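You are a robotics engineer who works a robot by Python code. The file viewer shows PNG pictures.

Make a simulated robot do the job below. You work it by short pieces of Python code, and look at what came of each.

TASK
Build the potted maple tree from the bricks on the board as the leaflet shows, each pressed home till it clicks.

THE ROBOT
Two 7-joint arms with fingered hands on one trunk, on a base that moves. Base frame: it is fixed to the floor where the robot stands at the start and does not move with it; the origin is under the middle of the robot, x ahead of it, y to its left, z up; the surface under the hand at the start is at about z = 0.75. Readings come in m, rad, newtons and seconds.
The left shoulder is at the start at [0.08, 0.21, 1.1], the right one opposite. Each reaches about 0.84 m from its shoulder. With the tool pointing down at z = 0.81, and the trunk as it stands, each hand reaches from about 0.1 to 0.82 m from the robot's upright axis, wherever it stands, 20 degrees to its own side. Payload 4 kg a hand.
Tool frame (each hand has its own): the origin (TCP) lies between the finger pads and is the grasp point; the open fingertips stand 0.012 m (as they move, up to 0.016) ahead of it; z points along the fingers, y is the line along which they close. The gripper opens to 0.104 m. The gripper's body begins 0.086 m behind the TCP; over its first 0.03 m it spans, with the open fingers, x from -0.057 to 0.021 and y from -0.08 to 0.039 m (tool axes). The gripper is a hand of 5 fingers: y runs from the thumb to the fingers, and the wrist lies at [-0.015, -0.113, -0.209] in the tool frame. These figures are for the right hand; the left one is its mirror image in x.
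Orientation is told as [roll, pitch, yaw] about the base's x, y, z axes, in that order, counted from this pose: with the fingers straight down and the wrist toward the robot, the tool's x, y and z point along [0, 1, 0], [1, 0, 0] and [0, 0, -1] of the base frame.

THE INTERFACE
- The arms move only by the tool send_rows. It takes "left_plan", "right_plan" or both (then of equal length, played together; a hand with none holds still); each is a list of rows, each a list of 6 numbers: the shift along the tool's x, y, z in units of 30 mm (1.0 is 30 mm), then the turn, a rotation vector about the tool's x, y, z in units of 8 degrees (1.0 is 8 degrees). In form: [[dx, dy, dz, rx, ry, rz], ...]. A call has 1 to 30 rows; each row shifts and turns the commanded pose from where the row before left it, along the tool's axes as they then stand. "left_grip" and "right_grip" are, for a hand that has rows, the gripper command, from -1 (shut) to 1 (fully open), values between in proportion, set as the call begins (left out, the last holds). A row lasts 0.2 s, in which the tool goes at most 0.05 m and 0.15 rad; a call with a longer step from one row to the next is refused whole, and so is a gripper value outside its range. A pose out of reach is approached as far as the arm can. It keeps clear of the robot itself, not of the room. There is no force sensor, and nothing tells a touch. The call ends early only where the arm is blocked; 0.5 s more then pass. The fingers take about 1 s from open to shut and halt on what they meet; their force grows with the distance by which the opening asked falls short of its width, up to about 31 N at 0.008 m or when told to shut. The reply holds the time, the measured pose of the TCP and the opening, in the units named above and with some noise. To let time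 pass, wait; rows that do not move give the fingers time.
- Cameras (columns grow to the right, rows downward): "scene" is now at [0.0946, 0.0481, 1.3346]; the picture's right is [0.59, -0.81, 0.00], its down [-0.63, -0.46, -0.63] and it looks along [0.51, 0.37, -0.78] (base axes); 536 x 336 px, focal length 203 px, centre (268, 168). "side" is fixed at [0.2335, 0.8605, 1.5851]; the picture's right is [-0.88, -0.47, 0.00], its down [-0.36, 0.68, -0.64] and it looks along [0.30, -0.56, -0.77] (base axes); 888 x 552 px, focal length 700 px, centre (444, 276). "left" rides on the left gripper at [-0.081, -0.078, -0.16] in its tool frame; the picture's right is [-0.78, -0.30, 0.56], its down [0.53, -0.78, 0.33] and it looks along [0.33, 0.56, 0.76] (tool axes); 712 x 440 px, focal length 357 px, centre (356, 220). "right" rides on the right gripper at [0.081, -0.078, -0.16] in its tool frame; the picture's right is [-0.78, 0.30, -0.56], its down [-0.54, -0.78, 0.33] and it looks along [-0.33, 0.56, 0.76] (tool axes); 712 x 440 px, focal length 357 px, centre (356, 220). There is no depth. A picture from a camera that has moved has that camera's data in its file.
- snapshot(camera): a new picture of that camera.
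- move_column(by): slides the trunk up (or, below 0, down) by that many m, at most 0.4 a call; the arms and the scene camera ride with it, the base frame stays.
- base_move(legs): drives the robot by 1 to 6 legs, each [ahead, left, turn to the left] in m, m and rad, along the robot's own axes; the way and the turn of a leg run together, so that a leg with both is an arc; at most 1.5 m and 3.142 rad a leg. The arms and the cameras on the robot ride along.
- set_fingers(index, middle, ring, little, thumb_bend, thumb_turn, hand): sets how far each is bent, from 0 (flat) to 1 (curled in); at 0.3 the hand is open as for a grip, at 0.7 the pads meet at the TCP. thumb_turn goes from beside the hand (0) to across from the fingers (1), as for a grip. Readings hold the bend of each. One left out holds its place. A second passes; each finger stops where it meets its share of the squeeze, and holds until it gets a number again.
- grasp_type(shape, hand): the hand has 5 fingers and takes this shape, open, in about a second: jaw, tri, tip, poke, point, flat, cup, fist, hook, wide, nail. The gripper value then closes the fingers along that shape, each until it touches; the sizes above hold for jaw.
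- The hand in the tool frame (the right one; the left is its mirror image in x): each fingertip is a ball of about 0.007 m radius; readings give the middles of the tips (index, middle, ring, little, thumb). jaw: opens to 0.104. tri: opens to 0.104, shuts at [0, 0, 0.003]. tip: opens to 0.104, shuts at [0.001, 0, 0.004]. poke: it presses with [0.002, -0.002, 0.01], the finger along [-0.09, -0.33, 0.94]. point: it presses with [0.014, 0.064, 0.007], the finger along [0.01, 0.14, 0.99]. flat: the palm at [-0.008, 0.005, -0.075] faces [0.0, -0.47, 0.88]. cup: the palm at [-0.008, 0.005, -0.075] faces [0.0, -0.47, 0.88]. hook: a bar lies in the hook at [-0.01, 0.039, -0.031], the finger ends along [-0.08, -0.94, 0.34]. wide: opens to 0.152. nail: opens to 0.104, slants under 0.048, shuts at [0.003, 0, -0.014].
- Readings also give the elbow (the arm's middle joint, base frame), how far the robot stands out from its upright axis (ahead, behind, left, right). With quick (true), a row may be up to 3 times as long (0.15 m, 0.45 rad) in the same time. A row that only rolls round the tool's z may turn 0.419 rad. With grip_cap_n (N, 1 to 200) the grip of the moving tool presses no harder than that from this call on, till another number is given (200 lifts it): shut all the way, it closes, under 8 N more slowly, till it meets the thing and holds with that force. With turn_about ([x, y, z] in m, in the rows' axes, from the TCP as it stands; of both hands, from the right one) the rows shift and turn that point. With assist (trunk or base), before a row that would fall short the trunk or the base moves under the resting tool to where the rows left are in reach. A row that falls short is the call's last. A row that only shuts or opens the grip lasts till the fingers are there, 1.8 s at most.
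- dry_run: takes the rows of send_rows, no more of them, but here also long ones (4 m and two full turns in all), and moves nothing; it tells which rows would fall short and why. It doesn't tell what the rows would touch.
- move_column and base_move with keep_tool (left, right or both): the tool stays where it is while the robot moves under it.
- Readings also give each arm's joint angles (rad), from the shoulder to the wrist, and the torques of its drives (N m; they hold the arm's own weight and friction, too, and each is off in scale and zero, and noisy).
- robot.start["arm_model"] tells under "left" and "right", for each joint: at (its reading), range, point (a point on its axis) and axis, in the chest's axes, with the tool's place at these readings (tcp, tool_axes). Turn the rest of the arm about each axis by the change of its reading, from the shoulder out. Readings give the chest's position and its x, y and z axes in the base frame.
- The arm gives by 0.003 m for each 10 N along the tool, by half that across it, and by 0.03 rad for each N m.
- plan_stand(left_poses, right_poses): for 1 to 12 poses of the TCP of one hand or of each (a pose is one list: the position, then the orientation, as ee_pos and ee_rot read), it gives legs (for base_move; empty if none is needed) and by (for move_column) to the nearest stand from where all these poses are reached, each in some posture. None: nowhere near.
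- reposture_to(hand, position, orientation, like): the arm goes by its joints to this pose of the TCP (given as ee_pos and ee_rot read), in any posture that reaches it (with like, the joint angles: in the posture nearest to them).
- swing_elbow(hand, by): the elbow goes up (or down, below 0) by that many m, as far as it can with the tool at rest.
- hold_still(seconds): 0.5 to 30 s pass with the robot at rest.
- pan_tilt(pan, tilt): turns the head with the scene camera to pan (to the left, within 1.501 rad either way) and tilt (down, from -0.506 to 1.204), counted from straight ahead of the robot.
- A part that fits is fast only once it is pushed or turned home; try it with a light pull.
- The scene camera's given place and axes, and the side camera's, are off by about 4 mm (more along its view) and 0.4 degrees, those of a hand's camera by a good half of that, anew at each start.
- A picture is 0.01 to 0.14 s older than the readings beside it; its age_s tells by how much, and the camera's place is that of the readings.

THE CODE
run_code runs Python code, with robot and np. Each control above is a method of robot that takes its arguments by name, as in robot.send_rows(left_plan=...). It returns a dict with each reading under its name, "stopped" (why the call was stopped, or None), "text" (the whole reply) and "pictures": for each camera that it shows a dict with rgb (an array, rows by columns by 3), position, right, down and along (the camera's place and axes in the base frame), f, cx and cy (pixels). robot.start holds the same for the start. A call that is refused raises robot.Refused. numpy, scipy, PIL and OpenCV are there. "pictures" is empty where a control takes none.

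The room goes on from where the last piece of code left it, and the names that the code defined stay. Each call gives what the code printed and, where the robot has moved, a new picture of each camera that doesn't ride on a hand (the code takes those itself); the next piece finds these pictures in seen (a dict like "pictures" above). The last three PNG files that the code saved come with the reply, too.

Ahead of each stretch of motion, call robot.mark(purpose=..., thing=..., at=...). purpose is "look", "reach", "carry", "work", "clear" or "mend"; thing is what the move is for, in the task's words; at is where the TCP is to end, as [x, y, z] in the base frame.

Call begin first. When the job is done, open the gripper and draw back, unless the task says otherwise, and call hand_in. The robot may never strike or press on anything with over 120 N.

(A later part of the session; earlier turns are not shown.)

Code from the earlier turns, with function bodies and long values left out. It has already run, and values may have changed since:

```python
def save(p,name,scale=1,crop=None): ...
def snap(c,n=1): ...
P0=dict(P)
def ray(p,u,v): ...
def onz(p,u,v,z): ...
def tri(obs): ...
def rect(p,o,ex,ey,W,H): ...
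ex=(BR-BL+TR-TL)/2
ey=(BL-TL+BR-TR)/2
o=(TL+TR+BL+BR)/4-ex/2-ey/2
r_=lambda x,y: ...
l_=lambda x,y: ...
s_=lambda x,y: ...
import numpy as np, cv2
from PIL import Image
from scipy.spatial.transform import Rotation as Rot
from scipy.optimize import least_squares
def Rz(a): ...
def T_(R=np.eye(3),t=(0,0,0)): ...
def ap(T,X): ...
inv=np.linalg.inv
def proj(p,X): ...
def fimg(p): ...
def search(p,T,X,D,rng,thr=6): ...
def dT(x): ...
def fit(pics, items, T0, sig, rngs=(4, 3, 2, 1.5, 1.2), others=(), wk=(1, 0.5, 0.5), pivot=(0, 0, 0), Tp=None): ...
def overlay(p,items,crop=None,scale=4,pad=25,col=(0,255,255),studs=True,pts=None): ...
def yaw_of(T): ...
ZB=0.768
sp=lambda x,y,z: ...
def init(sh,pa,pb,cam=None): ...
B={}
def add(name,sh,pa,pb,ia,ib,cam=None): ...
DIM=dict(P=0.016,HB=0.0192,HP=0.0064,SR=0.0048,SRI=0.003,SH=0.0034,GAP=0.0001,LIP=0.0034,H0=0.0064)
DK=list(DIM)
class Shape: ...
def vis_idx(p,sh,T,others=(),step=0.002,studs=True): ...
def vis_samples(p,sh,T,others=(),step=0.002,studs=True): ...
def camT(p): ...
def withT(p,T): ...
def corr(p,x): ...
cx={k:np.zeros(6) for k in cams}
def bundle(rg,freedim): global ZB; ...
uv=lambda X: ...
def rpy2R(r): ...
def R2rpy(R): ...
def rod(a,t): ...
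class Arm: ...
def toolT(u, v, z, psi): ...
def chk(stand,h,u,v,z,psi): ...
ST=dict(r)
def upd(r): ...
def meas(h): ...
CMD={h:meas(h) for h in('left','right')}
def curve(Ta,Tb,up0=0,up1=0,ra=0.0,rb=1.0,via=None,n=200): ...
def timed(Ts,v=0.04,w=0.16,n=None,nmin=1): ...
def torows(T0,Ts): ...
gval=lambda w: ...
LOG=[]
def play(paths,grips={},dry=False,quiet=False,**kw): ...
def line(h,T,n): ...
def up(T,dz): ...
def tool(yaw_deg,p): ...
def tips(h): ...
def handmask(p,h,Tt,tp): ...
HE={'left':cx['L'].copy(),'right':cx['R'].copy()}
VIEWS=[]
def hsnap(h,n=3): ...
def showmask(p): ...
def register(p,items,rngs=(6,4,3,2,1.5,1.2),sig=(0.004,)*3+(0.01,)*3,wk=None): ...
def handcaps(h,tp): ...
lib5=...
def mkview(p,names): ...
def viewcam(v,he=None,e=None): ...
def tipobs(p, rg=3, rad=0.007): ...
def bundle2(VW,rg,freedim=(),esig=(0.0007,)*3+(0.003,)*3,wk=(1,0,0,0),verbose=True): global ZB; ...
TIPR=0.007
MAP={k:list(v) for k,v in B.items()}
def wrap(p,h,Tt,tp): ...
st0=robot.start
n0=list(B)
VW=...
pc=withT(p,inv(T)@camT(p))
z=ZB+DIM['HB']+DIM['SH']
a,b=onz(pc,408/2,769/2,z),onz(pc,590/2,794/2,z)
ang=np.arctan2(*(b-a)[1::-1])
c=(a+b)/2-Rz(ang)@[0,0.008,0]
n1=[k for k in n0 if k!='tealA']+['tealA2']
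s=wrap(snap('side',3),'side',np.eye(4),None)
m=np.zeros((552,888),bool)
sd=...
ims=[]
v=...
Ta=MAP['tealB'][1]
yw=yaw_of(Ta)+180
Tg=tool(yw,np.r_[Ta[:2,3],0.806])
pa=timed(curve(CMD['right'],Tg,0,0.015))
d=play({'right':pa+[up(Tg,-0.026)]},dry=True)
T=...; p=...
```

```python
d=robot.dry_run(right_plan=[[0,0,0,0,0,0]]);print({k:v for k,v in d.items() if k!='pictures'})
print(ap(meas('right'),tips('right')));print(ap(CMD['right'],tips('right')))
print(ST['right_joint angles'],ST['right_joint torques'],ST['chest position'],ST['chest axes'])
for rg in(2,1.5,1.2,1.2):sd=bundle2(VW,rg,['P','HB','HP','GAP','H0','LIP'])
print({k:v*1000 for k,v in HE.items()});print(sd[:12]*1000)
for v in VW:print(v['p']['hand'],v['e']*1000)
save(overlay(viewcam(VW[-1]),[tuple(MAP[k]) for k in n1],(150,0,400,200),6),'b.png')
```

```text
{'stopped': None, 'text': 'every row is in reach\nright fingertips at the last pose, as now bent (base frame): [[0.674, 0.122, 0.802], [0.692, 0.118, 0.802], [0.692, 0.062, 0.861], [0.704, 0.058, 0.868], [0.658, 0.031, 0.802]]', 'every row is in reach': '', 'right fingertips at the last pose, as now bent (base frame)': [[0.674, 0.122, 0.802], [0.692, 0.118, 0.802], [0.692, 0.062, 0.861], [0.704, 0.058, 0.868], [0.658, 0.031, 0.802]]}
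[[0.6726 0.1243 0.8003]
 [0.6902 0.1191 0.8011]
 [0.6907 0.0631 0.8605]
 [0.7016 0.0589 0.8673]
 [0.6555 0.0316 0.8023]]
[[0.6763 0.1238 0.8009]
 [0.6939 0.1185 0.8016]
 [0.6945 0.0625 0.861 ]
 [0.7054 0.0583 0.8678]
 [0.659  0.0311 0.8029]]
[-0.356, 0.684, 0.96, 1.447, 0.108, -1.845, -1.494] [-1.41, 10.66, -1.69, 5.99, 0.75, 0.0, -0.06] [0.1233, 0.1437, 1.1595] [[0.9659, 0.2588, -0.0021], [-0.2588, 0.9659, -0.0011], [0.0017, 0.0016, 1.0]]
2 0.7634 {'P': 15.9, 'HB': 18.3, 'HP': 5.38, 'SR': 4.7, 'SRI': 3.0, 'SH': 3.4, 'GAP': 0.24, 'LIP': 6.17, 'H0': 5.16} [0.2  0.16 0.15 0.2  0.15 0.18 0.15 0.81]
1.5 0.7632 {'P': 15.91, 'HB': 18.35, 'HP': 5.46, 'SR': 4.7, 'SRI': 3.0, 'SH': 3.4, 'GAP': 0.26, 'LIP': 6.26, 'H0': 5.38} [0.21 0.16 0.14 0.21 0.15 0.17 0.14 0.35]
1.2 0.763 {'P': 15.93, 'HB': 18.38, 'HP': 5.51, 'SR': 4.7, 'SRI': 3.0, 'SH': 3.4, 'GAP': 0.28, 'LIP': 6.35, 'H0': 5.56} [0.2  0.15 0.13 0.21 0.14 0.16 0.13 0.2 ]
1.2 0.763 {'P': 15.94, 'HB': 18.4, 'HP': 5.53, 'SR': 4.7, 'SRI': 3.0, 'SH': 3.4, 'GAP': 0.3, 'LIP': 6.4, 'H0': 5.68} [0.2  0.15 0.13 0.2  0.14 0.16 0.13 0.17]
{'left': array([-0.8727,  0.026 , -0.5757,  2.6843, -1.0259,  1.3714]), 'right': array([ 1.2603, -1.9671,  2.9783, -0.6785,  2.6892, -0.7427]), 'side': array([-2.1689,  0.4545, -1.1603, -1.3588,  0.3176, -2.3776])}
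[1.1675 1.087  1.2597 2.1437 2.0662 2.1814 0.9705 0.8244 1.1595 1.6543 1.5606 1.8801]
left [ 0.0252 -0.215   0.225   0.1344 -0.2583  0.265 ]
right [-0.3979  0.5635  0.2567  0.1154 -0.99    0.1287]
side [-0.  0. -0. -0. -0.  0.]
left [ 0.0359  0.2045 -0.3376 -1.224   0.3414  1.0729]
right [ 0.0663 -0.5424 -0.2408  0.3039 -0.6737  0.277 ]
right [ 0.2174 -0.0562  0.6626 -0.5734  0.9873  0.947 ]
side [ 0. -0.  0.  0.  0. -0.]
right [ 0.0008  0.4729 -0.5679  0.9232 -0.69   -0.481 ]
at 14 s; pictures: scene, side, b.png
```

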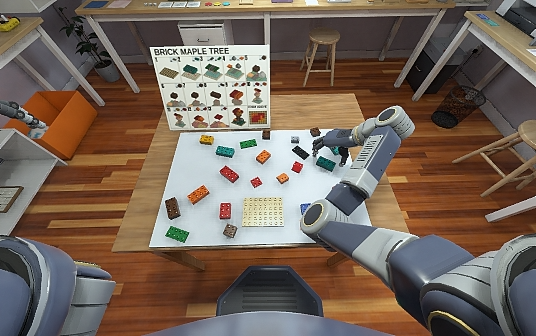

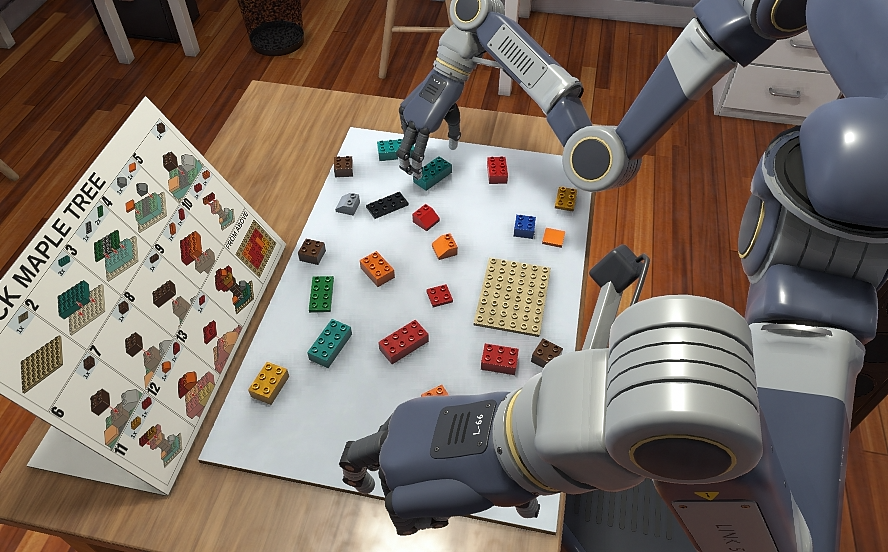

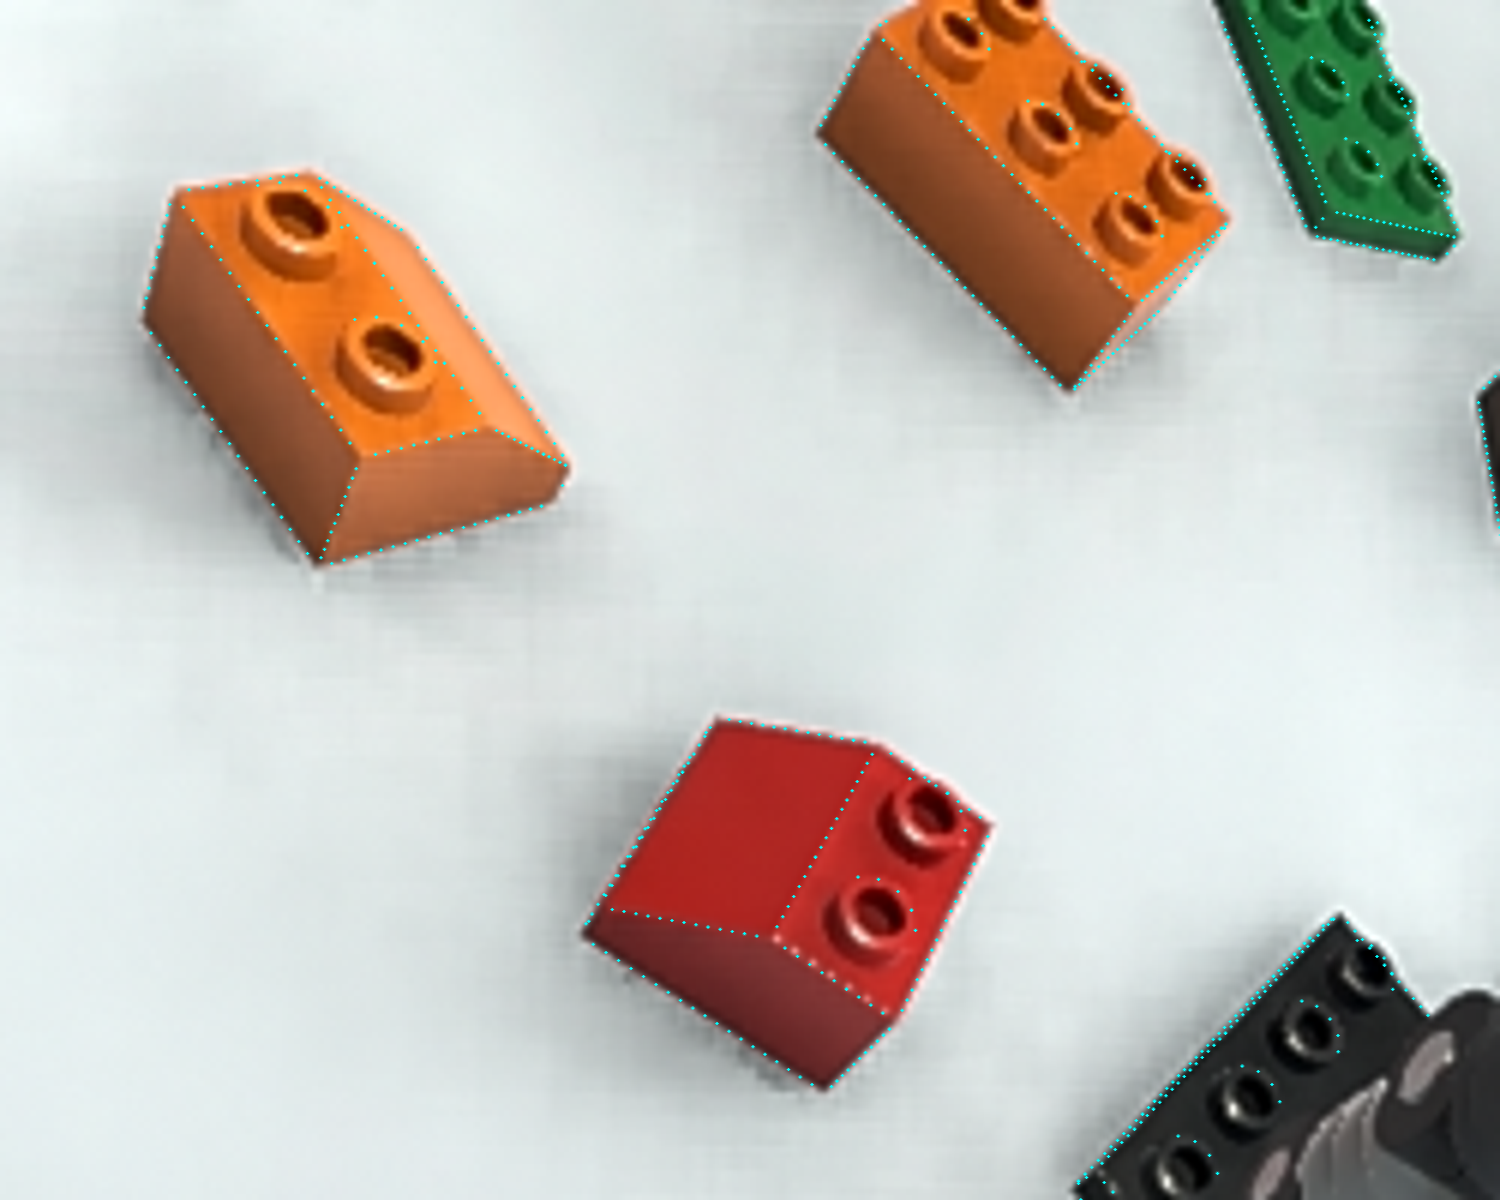

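```python
DIM.update(P=0.016,HB=0.0185,HP=0.0057,H0=0.0057,GAP=0.00033,SH=0.0036)
for k in MAP:MAP[k][0].set(DIM)
for rg in(2,1.5,1.2):sd=bundle2(VW,rg,['HB','HP','GAP','H0','LIP'])
def goal(h,Tdes):
    # command that takes the measured pose to Tdes, if the present offset holds
    M=meas(h);C_=CMD[h];return T_(Tdes[:3,:3]@M[:3,:3].T@C_[:3,:3],C_[:3,3]+Tdes[:3,3]-M[:3,3])
p=VW[-1]['p'];p=withT(p,p['given']@dT(HE['right']))
T,inf=register(p,[tuple(MAP[k]) for k in n1],wk=(1,0,0,0))
Tk=T@MAP['tealB'][1];des=tool(yaw_of(Tk)+180,Tk[:3,3]+[0,0,0.0152]);print(des[:3,3],Tk[:3,3])
G=goal('right',des)
r=play({'right':line('right',G,4)})
print('err',(meas('right')[:3,3]-des[:3,3])*1000)
r=play({'right':[CMD['right']]},{'right':-1.0});print(tips('right'),ST['right_bend'],ST['right_joint torques'])
print('err',(meas('right')[:3,3]-des[:3,3])*1000)
pg=hsnap('right');n2=[k for k in n1 if k!='tealB']
T,inf=register(pg,[tuple(MAP[k]) for k in n2],wk=(1,0,0,0));print(inf['x']*1000,inf['good'],inf['n'],inf['rms'],inf['sd']*1000)
Tk2,inf=fit([pg],[(MAP['tealB'][0],np.eye(4))],T@MAP['tealB'][1],(.003,.003,.0002,.003,.003,.05),wk=(1,0,0,0));print(inf['x']*1000,inf['good'],inf['n'],inf['rms'],inf['sd']*1000)
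HELD=inv(pg['tool'])@Tk2;print(HELD)
save(overlay(showmask(pg),[(MAP['tealB'][0],Tk2)],(240,170,440,390),6,pts=ap(pg['tool'],tips('right'))),'a.png')
```

```text
2 0.7622 {'P': 16.0, 'HB': 18.45, 'HP': 5.51, 'SR': 4.7, 'SRI': 3.0, 'SH': 3.6, 'GAP': 0.31, 'LIP': 6.35, 'H0': 5.75} [0.22 0.17 0.14 0.23 0.16 0.17 0.15 0.17]
1.5 0.7623 {'P': 16.0, 'HB': 18.44, 'HP': 5.53, 'SR': 4.7, 'SRI': 3.0, 'SH': 3.6, 'GAP': 0.33, 'LIP': 6.4, 'H0': 5.81} [0.2  0.16 0.14 0.21 0.15 0.17 0.14 0.16]
1.2 0.7625 {'P': 16.0, 'HB': 18.43, 'HP': 5.54, 'SR': 4.7, 'SRI': 3.0, 'SH': 3.6, 'GAP': 0.34, 'LIP': 6.44, 'H0': 5.89} [0.2  0.16 0.13 0.2  0.14 0.16 0.13 0.15]
[0.6723 0.0759 0.7772] [0.6723 0.0759 0.762 ]
right 4 rows t 15.4 pos [0.6736 0.0745 0.7784] meas-cmd mm [-2.3 -0.9  0.6] mrad [ 1. -4.  5.] w 0.077 elbow [0.3846, 0.0714, 0.9138]
err [ 1.3422 -1.4074  1.2008]
right 1 rows t 16.7 pos [0.6746 0.0763 0.7788] meas-cmd mm [-1.3  0.9  1. ] mrad [ 0. -2.  6.] w 0.0557 elbow [0.3878, 0.0738, 0.9155]
[[ 0.0083  0.0351  0.0044]
 [-0.0093  0.0346  0.0043]
 [-0.0252 -0.0076 -0.055 ]
 [-0.0369 -0.0087 -0.0618]
 [ 0.     -0.0369  0.0034]] [0.49, 0.49, 0.95, 0.96, 0.48, 1.0] [0.65, 8.93, -1.27, 5.17, 0.03, -0.08, -0.14]
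err [2.3422 0.3926 1.6008]
[ 1.1649 -0.6111  0.1377  0.0324  1.1588 -0.3263] 608 664 0.24236627190251533 [0.0539 0.0672 0.124  0.6878 1.0278 0.4271]
[ 0.2042 -0.0324  0.0372 -0.3596  0.0273  0.1814] 89 92 0.19812387582850136 [0.2178 0.1162 0.1933 2.8658 2.944  4.4945]
[[ 0.0029 -1.     -0.0005  0.0008]
 [-1.     -0.0029  0.0003 -0.0011]
 [-0.0003  0.0005 -1.      0.0162]
 [ 0.      0.      0.      1.    ]]
at 17 s; pictures: scene, side, a.png
```

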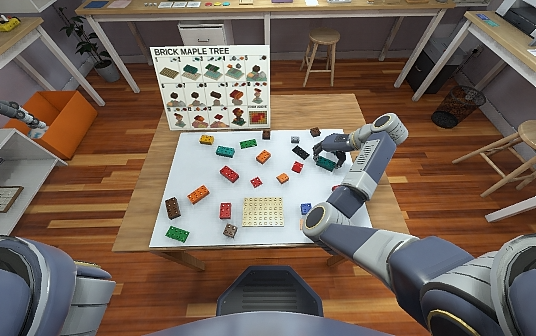

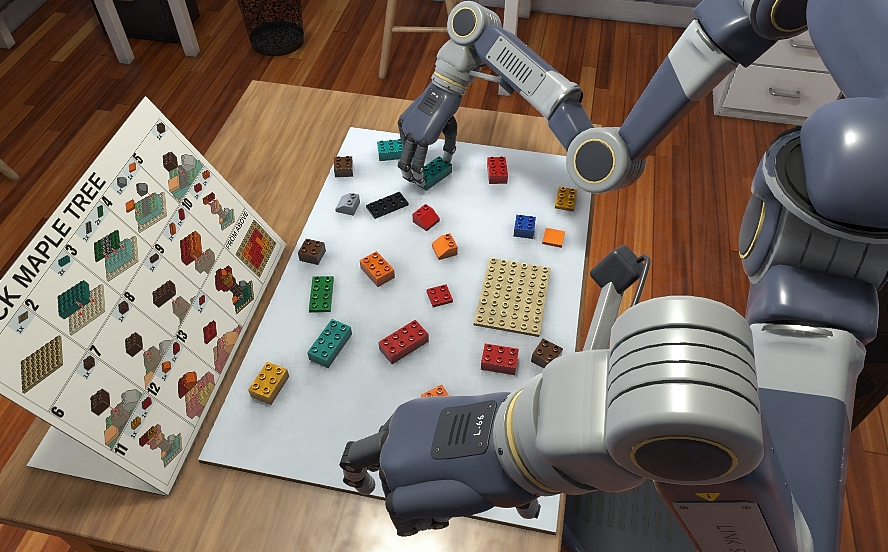

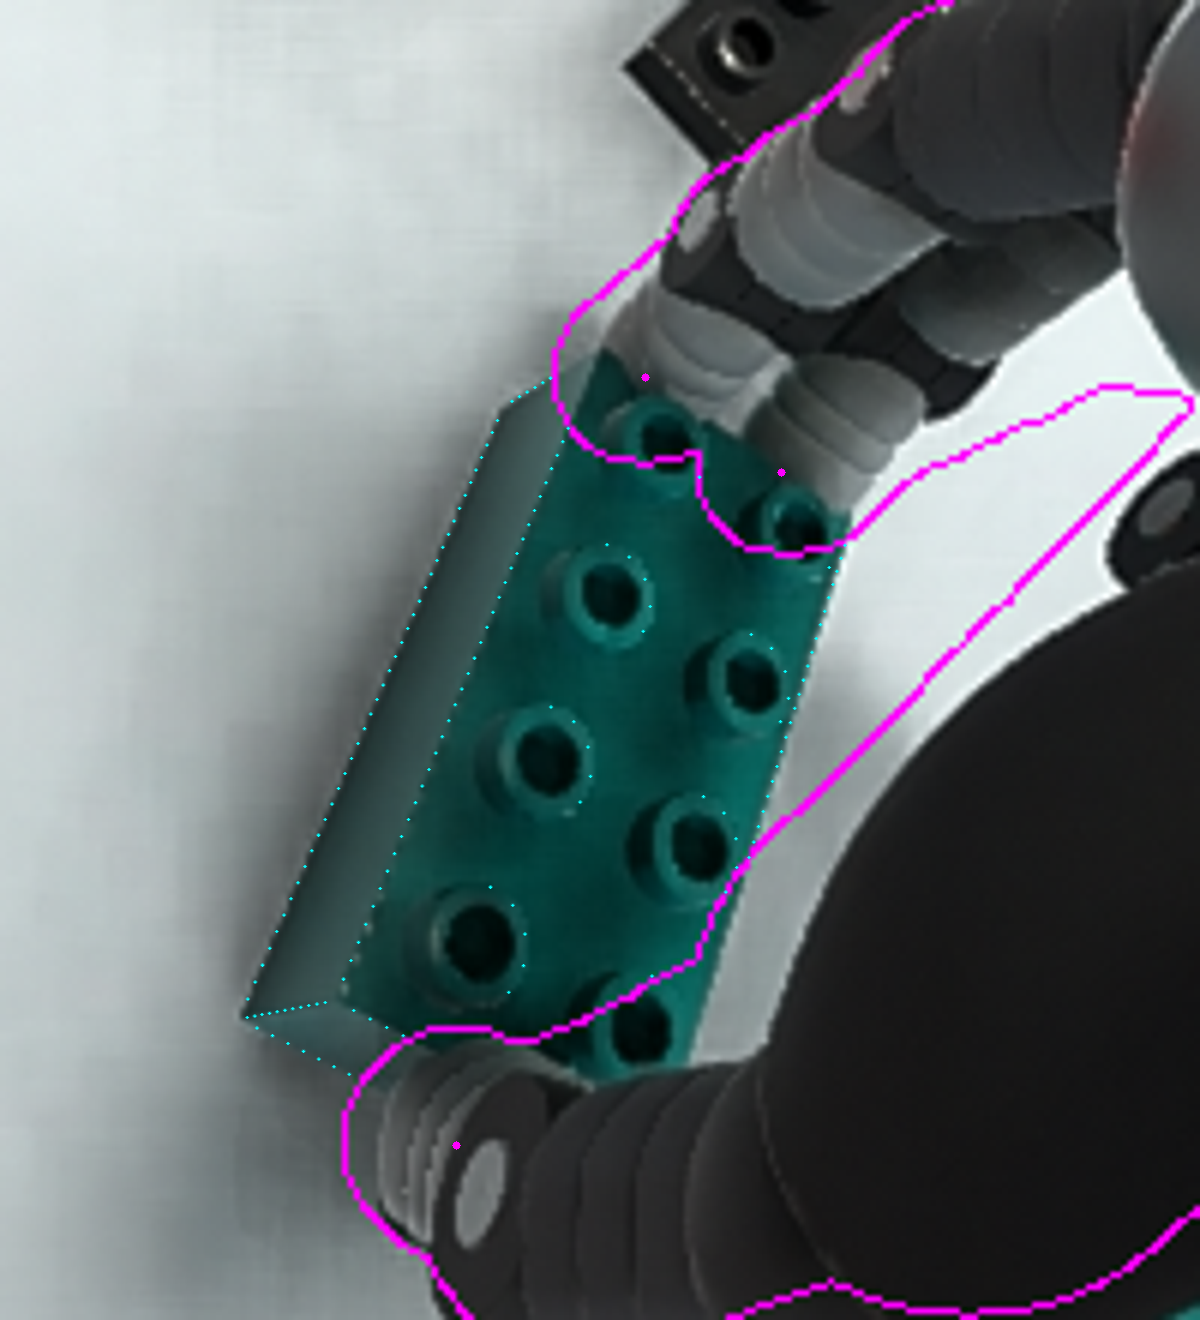

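```python
lib6=r'''
def handcaps(h,tp):
    caps=[]
    for t in tp[:2]:
        t=t+[0,0.002,-0.002]
        mcp=np.array([t[0]*0.8,0.022,-0.082]);d=t-mcp;Ld=np.linalg.norm(d);nrm=np.array([0,d[2],-d[1]])/Ld
        bow=np.sqrt(max(0.096**2-Ld**2,0))/2*0.7
        a=mcp+d*0.48+nrm*bow;b=mcp+d*0.8+nrm*bow*0.65
        caps+=[(mcp,a,0.011),(a,b,0.009),(b,t,0.007)]
    t=tp[4]+[0,-0.001,-0.002];c=np.array([0.0,-0.012,-0.096]);d=t-c;Ld=np.linalg.norm(d);nrm=np.array([0,-d[2],d[1]])/Ld
    bow=np.sqrt(max(0.108**2-Ld**2,0))/2*0.6+0.001
    a=c+d*0.4+nrm*bow;b=c+d*0.8+nrm*bow*0.8
    caps+=[(c,a,0.0165),(a,b,0.0105),(b,t,0.008)]
    return caps
def handdepth(p,h,Tt,tp):
    m=np.full(p['rgb'].shape[:2],9.,np.float32);sp=[]
    for a,b,rr in handcaps(h,tp):
        for s in np.linspace(0,1,12):
            X=ap(Tt,a+(b-a)*s);sp.append(((X-p['position'])@p['along'],proj(p,X),rr))
    for dd,u,rr in sorted(sp,key=lambda q:-q[0]):cv2.circle(m,(int(u[0]),int(u[1])),int(p['f']*rr/dd+2),float(dd),-1)
    poly=np.array([[422,245],[422,205],[428,178],[445,155],[480,148],[712,315],[712,440],[480,440],[470,350],[440,290],[422,268]])
    if h=='left':poly=np.c_[712-poly[:,0],poly[:,1]]
    cv2.fillPoly(m,[poly],0.01);return m
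def vis_idx(p,sh,T,others=(),step=0.002,studs=True):
    cl=ap(inv(T),p['position']);X,D,K=sh.samples(cl,step,studs)
    ok=~sh.hides(cl,X);W=ap(T,X)
    for s2,T2 in others:
        Ti=inv(T2);ok&=~s2.hides(ap(Ti,p['position']),ap(Ti,W),eps=-0.0003)
    uv=proj(p,W);h,w=p['rgb'].shape[:2];dep=(W-p['position'])@p['along']
    ok&=(uv[:,0]>3)&(uv[:,0]<w-3)&(uv[:,1]>3)&(uv[:,1]<h-3)&(dep>0.02)
    ui=np.clip(uv.astype(int),0,[w-1,h-1])
    if p.get('hd') is not None: ok&=p['hd'][ui[:,1],ui[:,0]]>dep
    elif p.get('mask') is not None: ok&=~p['mask'][ui[:,1],ui[:,0]]
    return X,D,K,ok,cl
def hsnap(h,n=3):
    robot.snapshot(camera=h)
    p=snap(h,n);p['tool']=meas(h);p['hand']=h;p['tips']=tips(h);p['given']=camT(p);p['cmd']=CMD[h].copy();fimg(p)
    p=corr(p,HE[h]);p['hd']=handdepth(p,h,p['tool'],p['tips']);p['mask']=p['hd']<5;return p
def recam(p): return withT(p,p['given']@dT(HE[p['hand']]))
def xof(T): return np.r_[T[:3,3],Rot.from_matrix(T[:3,:3]).as_rotvec()]
def addview(p,names,T):
    v=mkview(p,names);v['e']=xof(inv(p['tool'])@inv(T)@p['tool']);VW.append(v);return v
'''
open('lib6.py','w').write(lib6);exec(lib6)
v=addview(pg,n2,T)
for v in VW:
    q=v['p']
    if q['hand']!='side':q['hd']=handdepth(recam(q),q['hand'],q['tool'],q['tips']);q['mask']=q['hd']<5
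DIM.update(SRI=0.0029,SH=0.004)
for k in MAP:MAP[k][0].set(DIM)
for rg in(1.5,1.5,1.2,1.2):sd=bundle2(VW,rg,['HB','HP','GAP','H0','LIP','SRI','SH'],wk=(1,0,0.5,0),esig=(0.0008,)*3+(0.002,)*3)
print({k:v*1000 for k,v in HE.items()})
cm=[LOG[0][1],LOG[1][1],LOG[3][1]]
for v,c in zip((VW[5],VW[7],VW[8]),cm):
    Tt=v['p']['tool']@dT(v['e']);print('vis-cmd',(Tt[:3,3]-c[:3,3])*1000,Rot.from_matrix(Tt[:3,:3]@c[:3,:3].T).as_rotvec()*1000,'e',v['e']*1000)
pv=viewcam(VW[8])
Tk2,inf=fit([pv],[(MAP['tealB'][0],np.eye(4))],MAP['tealB'][1],(.003,.003,.0002,.003,.003,.05),rngs=(2,1.5,1.2),wk=(1,0,0.5,0));print(inf['x']*1000,inf['good'],inf['n'],inf['rms'],inf['sd']*1000)
Tk3,inf=fit([pv],[(MAP['tealB'][0],np.eye(4))],MAP['tealB'][1],(.003,.003,.003,.03,.03,.05),rngs=(2,1.5,1.2),wk=(1,0,0.5,0));print(inf['x']*1000,inf['good'],inf['n'],inf['rms'],inf['sd']*1000)
HELD=inv(pg['tool']@dT(VW[8]['e']))@Tk2;print(HELD)
def overlay(p,items,crop=None,scale=4,pad=25,col=(0,255,255),studs=True,pts=None):
    UV=[]
    for k,(sh,T) in enumerate(items):
        X,D,K=vis_samples(p,sh,T,[it for j,it in enumerate(items) if j!=k and np.linalg.norm(it[1][:3,3]-T[:3,3])<0.25],step=0.002,studs=studs)
        if len(X):UV.append(proj(p,ap(T,X[(K==0)|(K==2)])))
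    UV=np.concatenate(UV) if UV else np.zeros((0,2));h,w=p['rgb'].shape[:2]
    if crop is None: crop=(max(0,int(UV[:,0].min()-pad)),max(0,int(UV[:,1].min()-pad)),min(w,int(UV[:,0].max()+pad)),min(h,int(UV[:,1].max()+pad)))
    im=Image.fromarray(p['rgb']).crop(crop);im=np.array(im.resize((int(im.width*scale),int(im.height*scale)),Image.BICUBIC))
    for u in (UV-crop[:2])*scale: cv2.circle(im,(int(u[0]*4-2),int(u[1]*4-2)),4,col,-1,cv2.LINE_AA,2)
    if pts is not None:
        for u in (proj(p,np.array(pts))-crop[:2])*scale: cv2.circle(im,(int(u[0]),int(u[1])),4,(255,0,255),-1)
    return im
save(overlay(showmask(pv),[(MAP['tealB'][0],Tk2)],(240,170,440,400),5),'a.png')
```

```text
1.5 0.7624 {'P': 16.0, 'HB': 18.47, 'HP': 5.6, 'SR': 4.7, 'SRI': 2.89, 'SH': 4.33, 'GAP': 0.34, 'LIP': 6.48, 'H0': 5.92} [0.26 0.19 0.14 0.28 0.18 0.2  0.14 0.2  0.21]
1.5 0.7624 {'P': 16.0, 'HB': 18.48, 'HP': 5.61, 'SR': 4.7, 'SRI': 2.86, 'SH': 4.51, 'GAP': 0.34, 'LIP': 6.5, 'H0': 5.92} [0.24 0.17 0.14 0.26 0.17 0.19 0.14 0.17 0.18]
1.2 0.7625 {'P': 16.0, 'HB': 18.48, 'HP': 5.6, 'SR': 4.7, 'SRI': 2.83, 'SH': 4.61, 'GAP': 0.35, 'LIP': 6.52, 'H0': 5.96} [0.24 0.16 0.13 0.26 0.16 0.19 0.13 0.16 0.16]
1.2 0.7625 {'P': 16.0, 'HB': 18.48, 'HP': 5.6, 'SR': 4.7, 'SRI': 2.81, 'SH': 4.66, 'GAP': 0.35, 'LIP': 6.53, 'H0': 5.98} [0.23 0.16 0.13 0.25 0.15 0.19 0.13 0.15 0.15]
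{'left': array([-0.8802,  0.3642, -0.652 ,  2.853 , -1.2622,  1.2047]), 'right': array([ 1.1718, -2.0126,  2.9   , -0.8233,  2.6239, -1.2189]), 'side': array([-2.0537,  0.7018, -2.2046, -1.3571,  0.1028, -2.6719])}
vis-cmd [-0.5415 -1.3434 -2.0803] [ 1.3245 -1.649   3.2325] e [-0.1147 -0.2622  0.7806 -0.5271  0.952   0.896 ]
vis-cmd [-3.1842  0.8172 -0.1557] [-0.7819 -3.4313  3.2276] e [-0.3536  0.3935 -0.4428  0.8125 -0.514  -0.461 ]
vis-cmd [-2.1729  1.3348  0.8946] [ 0.6823 -2.6     6.2961] e [ 0.9621  0.1519  0.1072 -0.3601 -0.3162 -0.3498]
[ 0.23   -0.0124  0.0397 -0.3706 -0.0287 -0.5258] 188 272 0.2184569289366998 [0.1469 0.1119 0.1851 2.7847 2.8399 3.6291]
[ 0.5126 -0.246   0.4845 -3.6928 -4.8809 -1.9276] 189 272 0.22431630404214772 [0.3825 0.2665 0.5569 7.1534 9.6576 4.8346]
[[ 0.003  -1.      0.0003  0.0009]
 [-1.     -0.003   0.0004 -0.0009]
 [-0.0004 -0.0003 -1.      0.0161]
 [ 0.      0.      0.      1.    ]]
at 17 s; pictures: a.png
```

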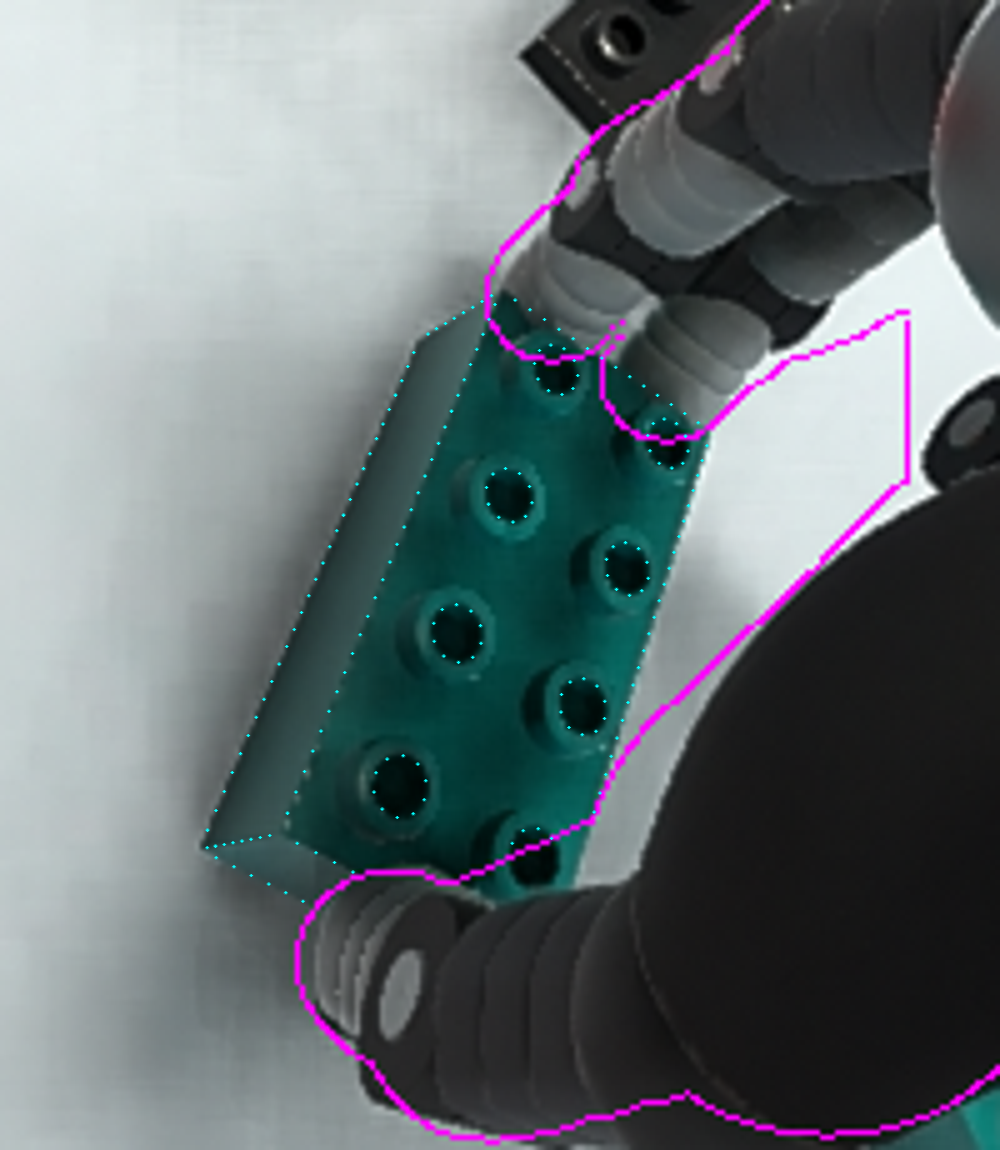

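```python
lib7=r'''
LOOSE=[k for k in n2 if k!='base']
BUILT={}   # name -> local pose on the base plate
H_B,H_P,H_S=0.0192,0.0064,0.0045
def slot(u,v,z,ang): return T_(Rz(np.radians(ang)),((u-4)*0.016,(v-3)*0.016,z))
def build_items(): return [(MAP['base'][0],np.eye(4))]+[(MAP[k][0],T) for k,T in BUILT.items()]
def world_items(): 
    Tb=MAP['base'][1];return [(s,Tb@T) for s,T in build_items()]+[tuple(MAP[k]) for k in LOOSE]
def obstacles():
    Tb=MAP['base'][1];o={k:tuple(MAP[k]) for k in LOOSE};o['base']=tuple(MAP['base'])
    for k,T in BUILT.items():o[k]=(MAP[k][0],Tb@T)
    return o
def handspheres(h,tp):
    sg=1 if h=='right' else -1;Sp=[]
    for a,b,rr in handcaps(h,tp):
        for s in np.linspace(0,1,5):Sp.append(np.r_[a+(b-a)*s,rr])
    for t in(tp[0],tp[1],tp[4]):Sp.append(np.r_[t,0.007])
    for x in(-0.025,-0.04):
        for y,z in((-0.008,-0.055),(0.005,-0.04),(0.025,-0.045),(0.03,-0.07)):Sp.append([x*sg,y,z,0.011])
    for s in np.linspace(0,1,6):
        for x in(-0.033,0.0):Sp.append([x*sg,0.015-0.09*s,-0.09-0.07*s,0.027])
    Sp+=[[0.085*sg,-0.085,-0.168,0.032],[-0.015*sg,-0.113,-0.209,0.055],[-0.015*sg,-0.08,-0.165,0.045]]
    return np.array(Sp)
def boxdist(sh,T,X):
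    Y=ap(inv(T),X);top=sh.h+(0.005 if sh.kind!='tile' else 0)
    d=np.stack([abs(Y[:,0])-sh.a,abs(Y[:,1])-sh.b,np.maximum(-Y[:,2],Y[:,2]-top)],1)
    return np.linalg.norm(np.maximum(d,0),axis=1)+np.minimum(d.max(1),0)
LEAFN=np.cross(ex,ey);LEAFN/=np.linalg.norm(LEAFN);LEAFN*=np.sign(LEAFN[2])
def clear(h,Ts,held=None,tp=None,skip=(),top=4):
    Sp=handspheres(h,tips(h) if tp is None else tp)
    if held is not None:
        sh,Th=held;g=np.array([[x,y,z] for x in np.linspace(-sh.a,sh.a,2*sh.nx+1) for y in np.linspace(-sh.b,sh.b,5) for z in(0,sh.h)]);Sp=np.vstack([Sp,np.c_[ap(Th,g),np.zeros(len(g))]])
    TT=[Ts[0]]
    for a,b in zip(Ts[:-1],Ts[1:]):
        x=xof(inv(a)@b);TT+=[a@dT(x*f) for f in(0.25,0.5,0.75,1)]
    X=np.concatenate([ap(T,Sp[:,:3]) for T in TT]);rr=np.tile(Sp[:,3],len(TT));out=[]
    for k,(sh,T) in obstacles().items():
        if k in skip:continue
        d=boxdist(sh,T,X)-rr;i=d.argmin();out.append((round(float(d[i])*1000,1),k,float(i//len(Sp))/4))
    a=(X-o)@ex/(ex@ex);b=(X-o)@ey/(ey@ey);d=np.linalg.norm(X-(o+np.clip(a,0,1)[:,None]*ex+np.clip(b,0,1)[:,None]*ey),axis=1)-rr
    out.append((round(float(d.min())*1000,1),'leaflet',float(d.argmin()//len(Sp))/4))
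    return sorted(out)[:top]
def level(T): return T_(Rz(np.radians(yaw_of(T))),T[:3,3])
'''
open('lib7.py','w').write(lib7);exec(lib7)
# the commanded pose as the robot holds it
def resync(h):
    A=[];Bb=[];rs=np.random.RandomState(0)
    for i in range(8):
        x=np.r_[rs.uniform(-0.002,0.002,3),0,0,0];d=robot.dry_run(**{h+'_plan':[[float(a) for a in x/0.03]]})
        A.append(tips(h)+x[:3]);Bb.append(np.array(d[h+' fingertips at the last pose, as now bent (base frame)']))
    A=np.concatenate(A);Bb=np.concatenate(Bb)
    s=least_squares(lambda x:(ap(CMD[h]@dT(x),A)-Bb).ravel(),np.zeros(6));return CMD[h]@dT(s.x),s.x*1000
print(resync('right')[1],resync('left')[1])
h='right';cur='tealB'
def placeT(Tslot,HELD,near_yaw,sym=180):
    # tool pose for the held brick at Tslot (world), turned by the brick's symmetry to be near near_yaw
    best=None
    for a in np.arange(0,360,sym):
        Ts=Tslot@T_(Rz(np.radians(a)));Tt=Ts@inv(HELD);y=np.degrees(R2rpy(Tt[:3,:3])[2]);e=abs((y-near_yaw+180)%360-180)
        if best is None or e<best[0]:best=(e,Tt,a)
    return best[1],best[2]
SL=slot(3,4,H_P,0)
Tp,a=placeT(MAP['base'][1]@SL,HELD,105);SL=SL@T_(Rz(np.radians(a)));print(Tp,a)
pa=timed(curve(CMD[h],up(Tp,0.012),0.07,0.05,0.1,0.9))
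print(clear(h,[CMD[h]]+pa,(MAP[cur][0],HELD)));play({h:pa},dry=True)
```

```text
[ 1.8258 -1.3275  0.2026 -0.0858  3.9693 -9.1497] [-0.7117 -1.1298 -0.0899  2.6986  1.2568 -2.7499]
[[-0.9632 -0.2686 -0.0004  0.4542]
 [-0.2686  0.9632  0.0003  0.2701]
 [ 0.0003  0.0004 -1.      0.7851]
 [ 0.      0.      0.      1.    ]] 0
[(7.4, 'base', 12.0), (21.5, 'rslope', 3.5), (23.2, 'black', 0.0), (28.6, 'tealA2', 0.0)]
12 rows every row is in reach
right fingertips at the last pose, as now bent (base frame): [[0.434, 0.3, 0.793], [0.451, 0.305, 0.793], [0.478, 0.269, 0.852], [0.49, 0.271, 0.859], [0.462, 0.233, 0.794]]
at 17 s; pictures: scene, side
```

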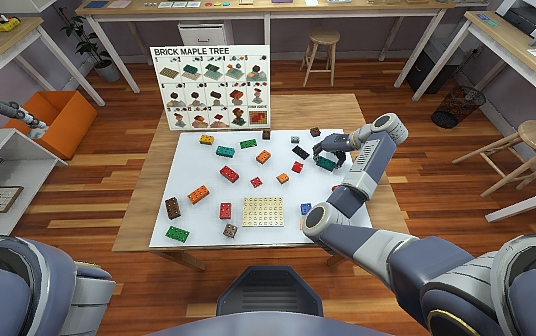

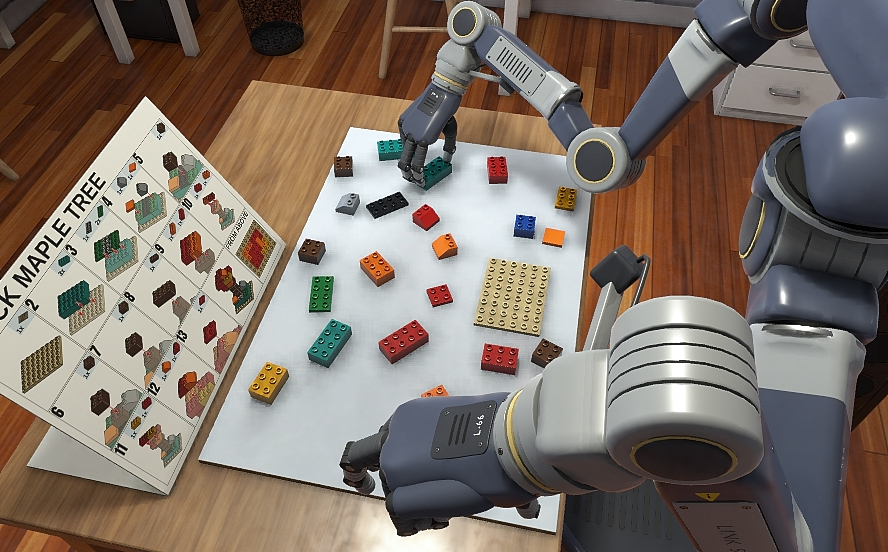

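```python
def resync(h,n=20):
    A=[];Bb=[];rs=np.random.RandomState(0)
    for i in range(n):
        x=np.r_[rs.uniform(-0.002,0.002,3),0,0,0];d=robot.dry_run(**{h+'_plan':[[float(a) for a in x/0.03]]})
        A.append(tips(h)+x[:3]);Bb.append(np.array(d[h+' fingertips at the last pose, as now bent (base frame)']))
    A=np.concatenate(A);Bb=np.concatenate(Bb)
    s=least_squares(lambda x:(ap(CMD[h]@dT(x),A)-Bb).ravel(),np.zeros(6));return CMD[h]@dT(s.x),s.x*1000,np.std(s.fun)*1000
print(resync('right')[1:])
def joint(p,cur,HELD,hsig=(.001,.001,.0003,.01,.01,.02),items=None,verbose=True):
    # build pose and held pose in one picture, both in the frame of the readings
    sh=MAP[cur][0];Th=p['tool']@HELD;Tb=MAP['base'][1]
    Tw,inf=fit([p],world_items(),np.eye(4),(0.002,)*3+(0.004,)*3,(4,3,2,1.5,1.2),others=[(sh,Th)],wk=(1,0,.5,0),pivot=p['tool'][:3,3])
    Tb2,i2=fit([p],build_items(),Tw@Tb,(.002,.002,.00015,.001,.001,.02),(3,2,1.5,1.2),others=[(sh,Th)],wk=(1,0,.5,0))
    Th2,i3=fit([p],[(sh,np.eye(4))],Th,hsig,(3,2,1.5,1.2),others=[(s,Tb2@t) for s,t in build_items()],wk=(1,0,.5,0),pivot=(0,0,sh.h*0.6))
    if verbose:
        for nm,i in(('world',inf),('build',i2),('held',i3)):print(nm,np.round(i['x']*1000,2),i['good'],i['n'],round(i['rms'],2),'sd',np.round(i['sd']*1000,2))
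    return Tw,Tb2,Th2
def relerr(Tb2,SL,Th2):
    x=xof(inv(Tb2@T_(t=SL[:3,3]))@Th2@T_(SL[:3,:3].T));print('held vs seat (u,v,z mm; deg):',np.round(x[:3]*1000,2),np.round(np.degrees(x[3:]),2));return x
def show(p,Tb2,Th2,cur,name='a.png',crop=(170,120,520,440),scale=4):
    if p['hand']=='left':crop=(712-crop[2],crop[1],712-crop[0],crop[3])
    save(overlay(p,[(s,Tb2@t) for s,t in build_items()]+([(MAP[cur][0],Th2)] if cur else []),crop,scale),name)
robot.mark(purpose='carry',thing='first teal brick',at=Tp[:3,3].tolist())
r=play({h:pa});print(tips(h),ST[h+'_joint torques'])
print(resync('right')[1:])
p=hsnap(h);Tw,Tb2,Th2=joint(p,cur,HELD);x=relerr(Tb2,SL,Th2);show(p,Tb2,Th2,cur,crop=(130,100,520,440))
```

```text
(array([  1.8159,  -1.3619,   0.0827,   0.4335,   2.673 , -10.1511]), np.float64(0.31775838591515415))
right 12 rows t 19.6 pos [0.4525 0.2653 0.7962] meas-cmd mm [-1.7 -4.8 -0.9] mrad [-3. -1.  1.] w 0.0 elbow [0.2515, 0.053, 0.8756]
[[ 0.0082 -0.0009  0.0036]
 [-0.0098  0.003   0.0036]
 [-0.0252 -0.0076 -0.055 ]
 [-0.0357 -0.0081 -0.0624]
 [ 0.0004 -0.0137  0.0031]] [-0.56, 6.75, -0.34, 6.45, 0.73, 0.21, -0.11]
(array([  2.6602,  -0.8833,   0.3589,  -2.9447,   3.0349, -20.3569]), np.float64(0.4160633718976089))
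world [ 0.14 -1.28  0.35  1.33 -0.56 -0.23] 1307 2123 0.28 sd [0.05 0.05 0.13 0.63 1.11 0.34]
build [ 0.02 -0.02 -0.03  0.1   0.05  1.02] 448 842 0.31 sd [0.05 0.05 0.12 0.97 0.97 1.15]
held [ 0.01  0.74  0.03 -2.07 -0.36  6.06] 47 176 0.37 sd [0.25 0.22 0.29 9.17 8.93 8.97]
held vs seat (u,v,z mm; deg): [ 2.99 -1.98 10.85] [-0.16 -0.28  0.37]
at 20 s; pictures: scene, side, a.png
```

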